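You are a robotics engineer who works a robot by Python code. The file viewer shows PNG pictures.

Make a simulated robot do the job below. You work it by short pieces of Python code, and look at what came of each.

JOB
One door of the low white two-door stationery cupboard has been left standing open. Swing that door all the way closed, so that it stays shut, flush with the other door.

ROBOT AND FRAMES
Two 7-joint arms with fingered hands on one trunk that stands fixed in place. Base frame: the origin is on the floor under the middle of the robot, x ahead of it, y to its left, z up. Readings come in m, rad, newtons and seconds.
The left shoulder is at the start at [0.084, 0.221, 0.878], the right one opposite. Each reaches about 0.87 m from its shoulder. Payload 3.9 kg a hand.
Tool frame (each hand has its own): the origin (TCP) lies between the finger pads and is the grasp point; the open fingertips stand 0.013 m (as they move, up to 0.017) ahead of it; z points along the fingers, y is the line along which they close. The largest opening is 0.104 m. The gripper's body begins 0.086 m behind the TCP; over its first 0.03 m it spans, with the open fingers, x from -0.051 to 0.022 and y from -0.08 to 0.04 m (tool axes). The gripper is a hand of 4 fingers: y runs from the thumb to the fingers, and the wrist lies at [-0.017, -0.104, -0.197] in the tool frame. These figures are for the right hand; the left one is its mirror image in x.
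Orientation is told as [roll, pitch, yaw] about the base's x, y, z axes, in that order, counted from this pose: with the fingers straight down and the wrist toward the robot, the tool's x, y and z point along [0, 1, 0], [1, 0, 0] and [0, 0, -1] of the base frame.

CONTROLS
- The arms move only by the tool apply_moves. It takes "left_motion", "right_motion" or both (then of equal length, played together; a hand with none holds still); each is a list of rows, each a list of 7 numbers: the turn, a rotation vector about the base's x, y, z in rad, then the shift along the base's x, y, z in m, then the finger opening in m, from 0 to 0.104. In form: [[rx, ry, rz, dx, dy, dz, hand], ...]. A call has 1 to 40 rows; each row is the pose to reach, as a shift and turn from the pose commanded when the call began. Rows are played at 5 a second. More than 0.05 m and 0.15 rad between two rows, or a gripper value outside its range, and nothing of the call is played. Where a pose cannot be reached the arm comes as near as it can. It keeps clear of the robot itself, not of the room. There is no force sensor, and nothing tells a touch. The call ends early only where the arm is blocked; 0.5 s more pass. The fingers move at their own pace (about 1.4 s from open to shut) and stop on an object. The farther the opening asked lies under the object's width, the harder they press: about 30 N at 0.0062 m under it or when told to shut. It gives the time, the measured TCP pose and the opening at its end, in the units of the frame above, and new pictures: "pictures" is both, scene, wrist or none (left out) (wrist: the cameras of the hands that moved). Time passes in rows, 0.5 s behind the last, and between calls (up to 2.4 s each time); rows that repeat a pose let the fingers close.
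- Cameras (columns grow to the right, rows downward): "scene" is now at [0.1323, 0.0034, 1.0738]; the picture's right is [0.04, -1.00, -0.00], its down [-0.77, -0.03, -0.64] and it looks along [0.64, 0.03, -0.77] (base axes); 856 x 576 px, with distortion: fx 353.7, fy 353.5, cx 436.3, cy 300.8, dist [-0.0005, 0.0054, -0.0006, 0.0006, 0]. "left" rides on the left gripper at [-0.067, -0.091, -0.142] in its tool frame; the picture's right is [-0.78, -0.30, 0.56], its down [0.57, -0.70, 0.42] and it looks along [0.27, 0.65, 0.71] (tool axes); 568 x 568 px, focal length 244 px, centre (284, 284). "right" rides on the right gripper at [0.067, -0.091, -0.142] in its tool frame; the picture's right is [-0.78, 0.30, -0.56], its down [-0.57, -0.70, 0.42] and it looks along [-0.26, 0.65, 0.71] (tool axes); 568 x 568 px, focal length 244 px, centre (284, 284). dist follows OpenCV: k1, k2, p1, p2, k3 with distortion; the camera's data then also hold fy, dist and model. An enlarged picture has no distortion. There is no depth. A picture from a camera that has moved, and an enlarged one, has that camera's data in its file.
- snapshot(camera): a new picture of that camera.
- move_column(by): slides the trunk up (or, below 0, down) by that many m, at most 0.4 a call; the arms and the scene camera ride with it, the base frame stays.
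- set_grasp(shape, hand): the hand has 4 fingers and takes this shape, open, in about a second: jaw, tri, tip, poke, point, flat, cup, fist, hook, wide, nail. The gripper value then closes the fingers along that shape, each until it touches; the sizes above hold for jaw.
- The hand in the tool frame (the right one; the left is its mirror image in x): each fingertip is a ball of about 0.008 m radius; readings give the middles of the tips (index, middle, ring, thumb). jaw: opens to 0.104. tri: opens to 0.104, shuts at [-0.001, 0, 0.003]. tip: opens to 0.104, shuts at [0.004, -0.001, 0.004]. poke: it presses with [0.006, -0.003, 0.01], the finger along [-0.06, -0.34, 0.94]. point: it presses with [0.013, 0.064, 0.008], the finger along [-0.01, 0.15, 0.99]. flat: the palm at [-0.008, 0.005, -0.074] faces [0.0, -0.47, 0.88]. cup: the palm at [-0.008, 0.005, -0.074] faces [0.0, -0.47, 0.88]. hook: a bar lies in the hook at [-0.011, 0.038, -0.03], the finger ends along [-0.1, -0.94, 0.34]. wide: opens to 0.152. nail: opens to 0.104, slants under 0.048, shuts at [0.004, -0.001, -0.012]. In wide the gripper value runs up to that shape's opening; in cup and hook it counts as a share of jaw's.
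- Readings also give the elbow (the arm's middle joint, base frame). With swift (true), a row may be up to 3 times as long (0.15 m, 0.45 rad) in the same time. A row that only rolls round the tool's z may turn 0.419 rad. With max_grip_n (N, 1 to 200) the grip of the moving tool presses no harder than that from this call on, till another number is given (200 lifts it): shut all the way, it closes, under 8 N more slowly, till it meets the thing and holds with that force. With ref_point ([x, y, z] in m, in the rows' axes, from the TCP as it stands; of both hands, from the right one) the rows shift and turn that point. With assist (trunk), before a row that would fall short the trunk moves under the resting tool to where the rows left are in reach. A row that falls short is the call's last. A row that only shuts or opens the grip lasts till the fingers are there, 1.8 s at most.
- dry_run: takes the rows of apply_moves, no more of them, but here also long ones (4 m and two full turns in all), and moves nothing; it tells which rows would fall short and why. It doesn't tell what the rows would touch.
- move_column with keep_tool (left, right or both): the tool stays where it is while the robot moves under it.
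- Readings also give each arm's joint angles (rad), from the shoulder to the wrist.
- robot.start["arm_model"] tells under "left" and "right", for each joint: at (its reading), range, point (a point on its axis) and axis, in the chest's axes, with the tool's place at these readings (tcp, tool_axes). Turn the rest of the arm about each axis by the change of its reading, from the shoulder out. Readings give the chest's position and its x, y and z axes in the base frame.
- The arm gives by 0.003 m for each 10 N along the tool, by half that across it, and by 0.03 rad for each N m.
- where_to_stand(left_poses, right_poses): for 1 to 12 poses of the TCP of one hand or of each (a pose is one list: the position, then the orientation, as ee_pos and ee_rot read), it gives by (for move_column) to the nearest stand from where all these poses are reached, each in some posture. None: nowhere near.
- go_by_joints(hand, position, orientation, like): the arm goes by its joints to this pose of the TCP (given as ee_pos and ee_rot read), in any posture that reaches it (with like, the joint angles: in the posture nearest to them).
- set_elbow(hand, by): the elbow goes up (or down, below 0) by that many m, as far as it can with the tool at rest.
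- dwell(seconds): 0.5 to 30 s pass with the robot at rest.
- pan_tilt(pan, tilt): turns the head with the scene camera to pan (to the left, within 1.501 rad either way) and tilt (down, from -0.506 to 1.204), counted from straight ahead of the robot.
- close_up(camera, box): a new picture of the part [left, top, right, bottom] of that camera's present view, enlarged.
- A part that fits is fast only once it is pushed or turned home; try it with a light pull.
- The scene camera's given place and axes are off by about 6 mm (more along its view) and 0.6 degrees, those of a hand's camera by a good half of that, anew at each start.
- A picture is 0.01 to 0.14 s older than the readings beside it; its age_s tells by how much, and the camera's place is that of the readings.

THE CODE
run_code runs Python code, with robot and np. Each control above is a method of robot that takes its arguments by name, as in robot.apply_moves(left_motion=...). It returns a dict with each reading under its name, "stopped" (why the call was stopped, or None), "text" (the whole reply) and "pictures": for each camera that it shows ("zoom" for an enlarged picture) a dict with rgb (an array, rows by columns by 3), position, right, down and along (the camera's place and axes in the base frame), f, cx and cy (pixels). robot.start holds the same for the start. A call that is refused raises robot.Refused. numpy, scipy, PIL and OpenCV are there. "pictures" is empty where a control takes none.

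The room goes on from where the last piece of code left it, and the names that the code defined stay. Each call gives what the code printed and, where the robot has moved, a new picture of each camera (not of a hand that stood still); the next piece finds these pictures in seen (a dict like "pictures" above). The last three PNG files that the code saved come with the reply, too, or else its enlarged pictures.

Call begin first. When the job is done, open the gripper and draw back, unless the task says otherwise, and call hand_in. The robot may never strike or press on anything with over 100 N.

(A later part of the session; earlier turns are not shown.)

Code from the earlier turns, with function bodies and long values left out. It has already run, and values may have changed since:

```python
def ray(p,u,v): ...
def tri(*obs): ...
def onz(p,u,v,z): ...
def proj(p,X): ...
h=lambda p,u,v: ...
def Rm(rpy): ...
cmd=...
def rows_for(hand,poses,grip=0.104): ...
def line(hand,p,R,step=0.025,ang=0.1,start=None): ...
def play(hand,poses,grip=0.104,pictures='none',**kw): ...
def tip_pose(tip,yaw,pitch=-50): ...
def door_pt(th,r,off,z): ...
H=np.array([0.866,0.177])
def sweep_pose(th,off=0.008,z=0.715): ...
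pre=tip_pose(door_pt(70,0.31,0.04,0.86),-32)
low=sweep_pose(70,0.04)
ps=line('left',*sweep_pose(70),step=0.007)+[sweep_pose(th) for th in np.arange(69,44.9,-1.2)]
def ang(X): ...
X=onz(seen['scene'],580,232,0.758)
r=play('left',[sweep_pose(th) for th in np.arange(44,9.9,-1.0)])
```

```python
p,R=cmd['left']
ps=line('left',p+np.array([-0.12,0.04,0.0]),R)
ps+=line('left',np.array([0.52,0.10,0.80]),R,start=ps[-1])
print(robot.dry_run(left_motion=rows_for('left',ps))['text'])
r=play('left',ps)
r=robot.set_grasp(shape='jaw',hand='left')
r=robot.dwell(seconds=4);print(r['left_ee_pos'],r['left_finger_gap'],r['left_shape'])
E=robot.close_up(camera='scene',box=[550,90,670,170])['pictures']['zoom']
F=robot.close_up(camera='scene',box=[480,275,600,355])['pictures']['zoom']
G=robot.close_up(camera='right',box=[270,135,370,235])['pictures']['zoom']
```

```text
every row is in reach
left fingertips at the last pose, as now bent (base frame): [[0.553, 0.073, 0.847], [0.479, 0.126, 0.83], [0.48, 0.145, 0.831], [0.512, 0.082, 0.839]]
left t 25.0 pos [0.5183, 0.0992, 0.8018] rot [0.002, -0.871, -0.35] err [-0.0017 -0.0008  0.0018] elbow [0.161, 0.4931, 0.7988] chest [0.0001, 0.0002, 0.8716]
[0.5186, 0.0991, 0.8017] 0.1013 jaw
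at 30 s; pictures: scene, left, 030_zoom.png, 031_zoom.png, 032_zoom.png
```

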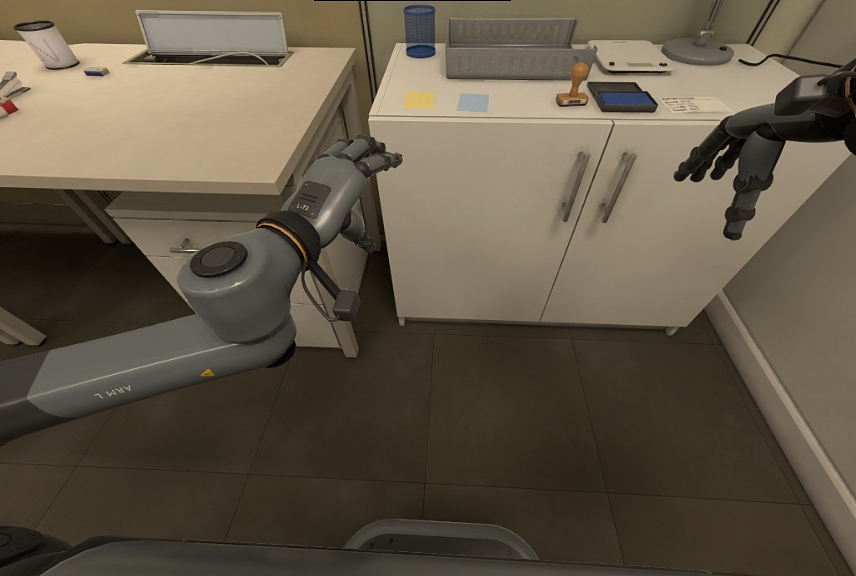

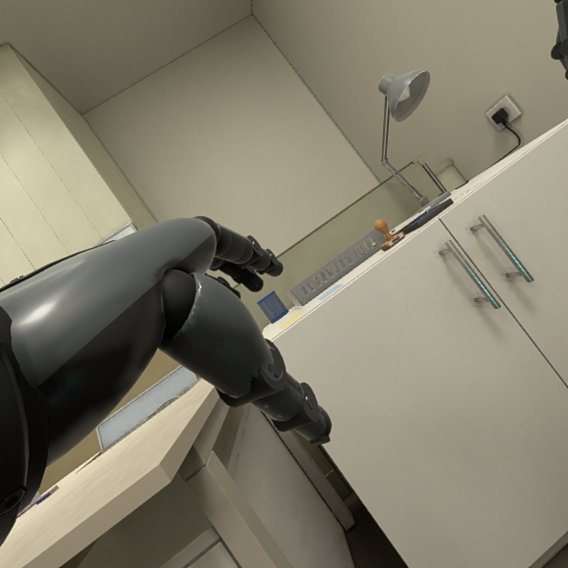

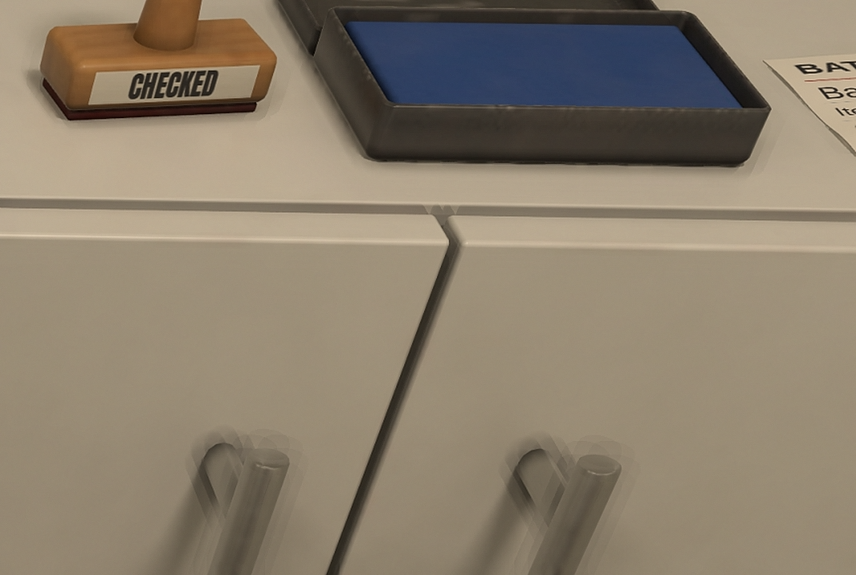

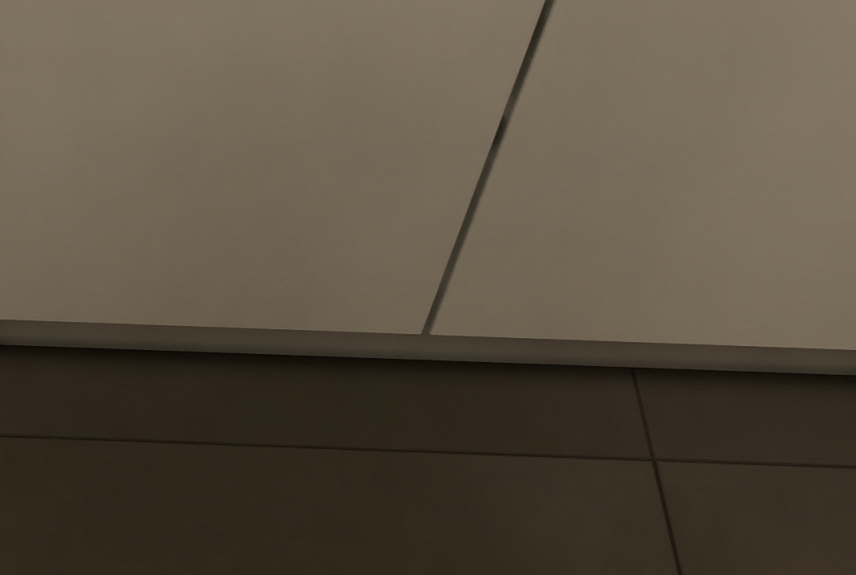

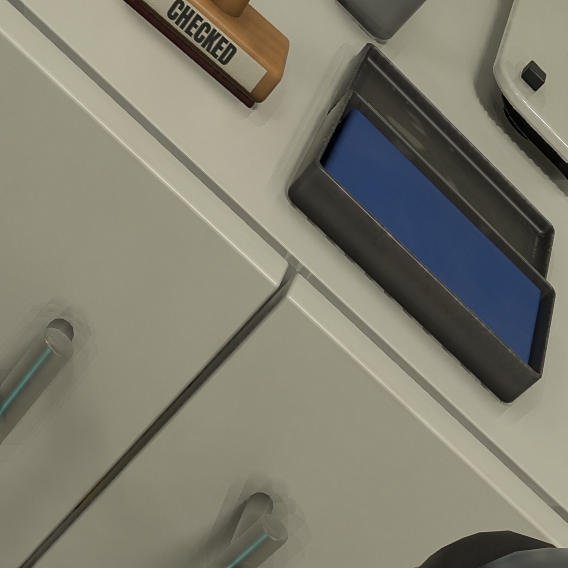

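Request:
hand_in()

```text
Handed in.
```

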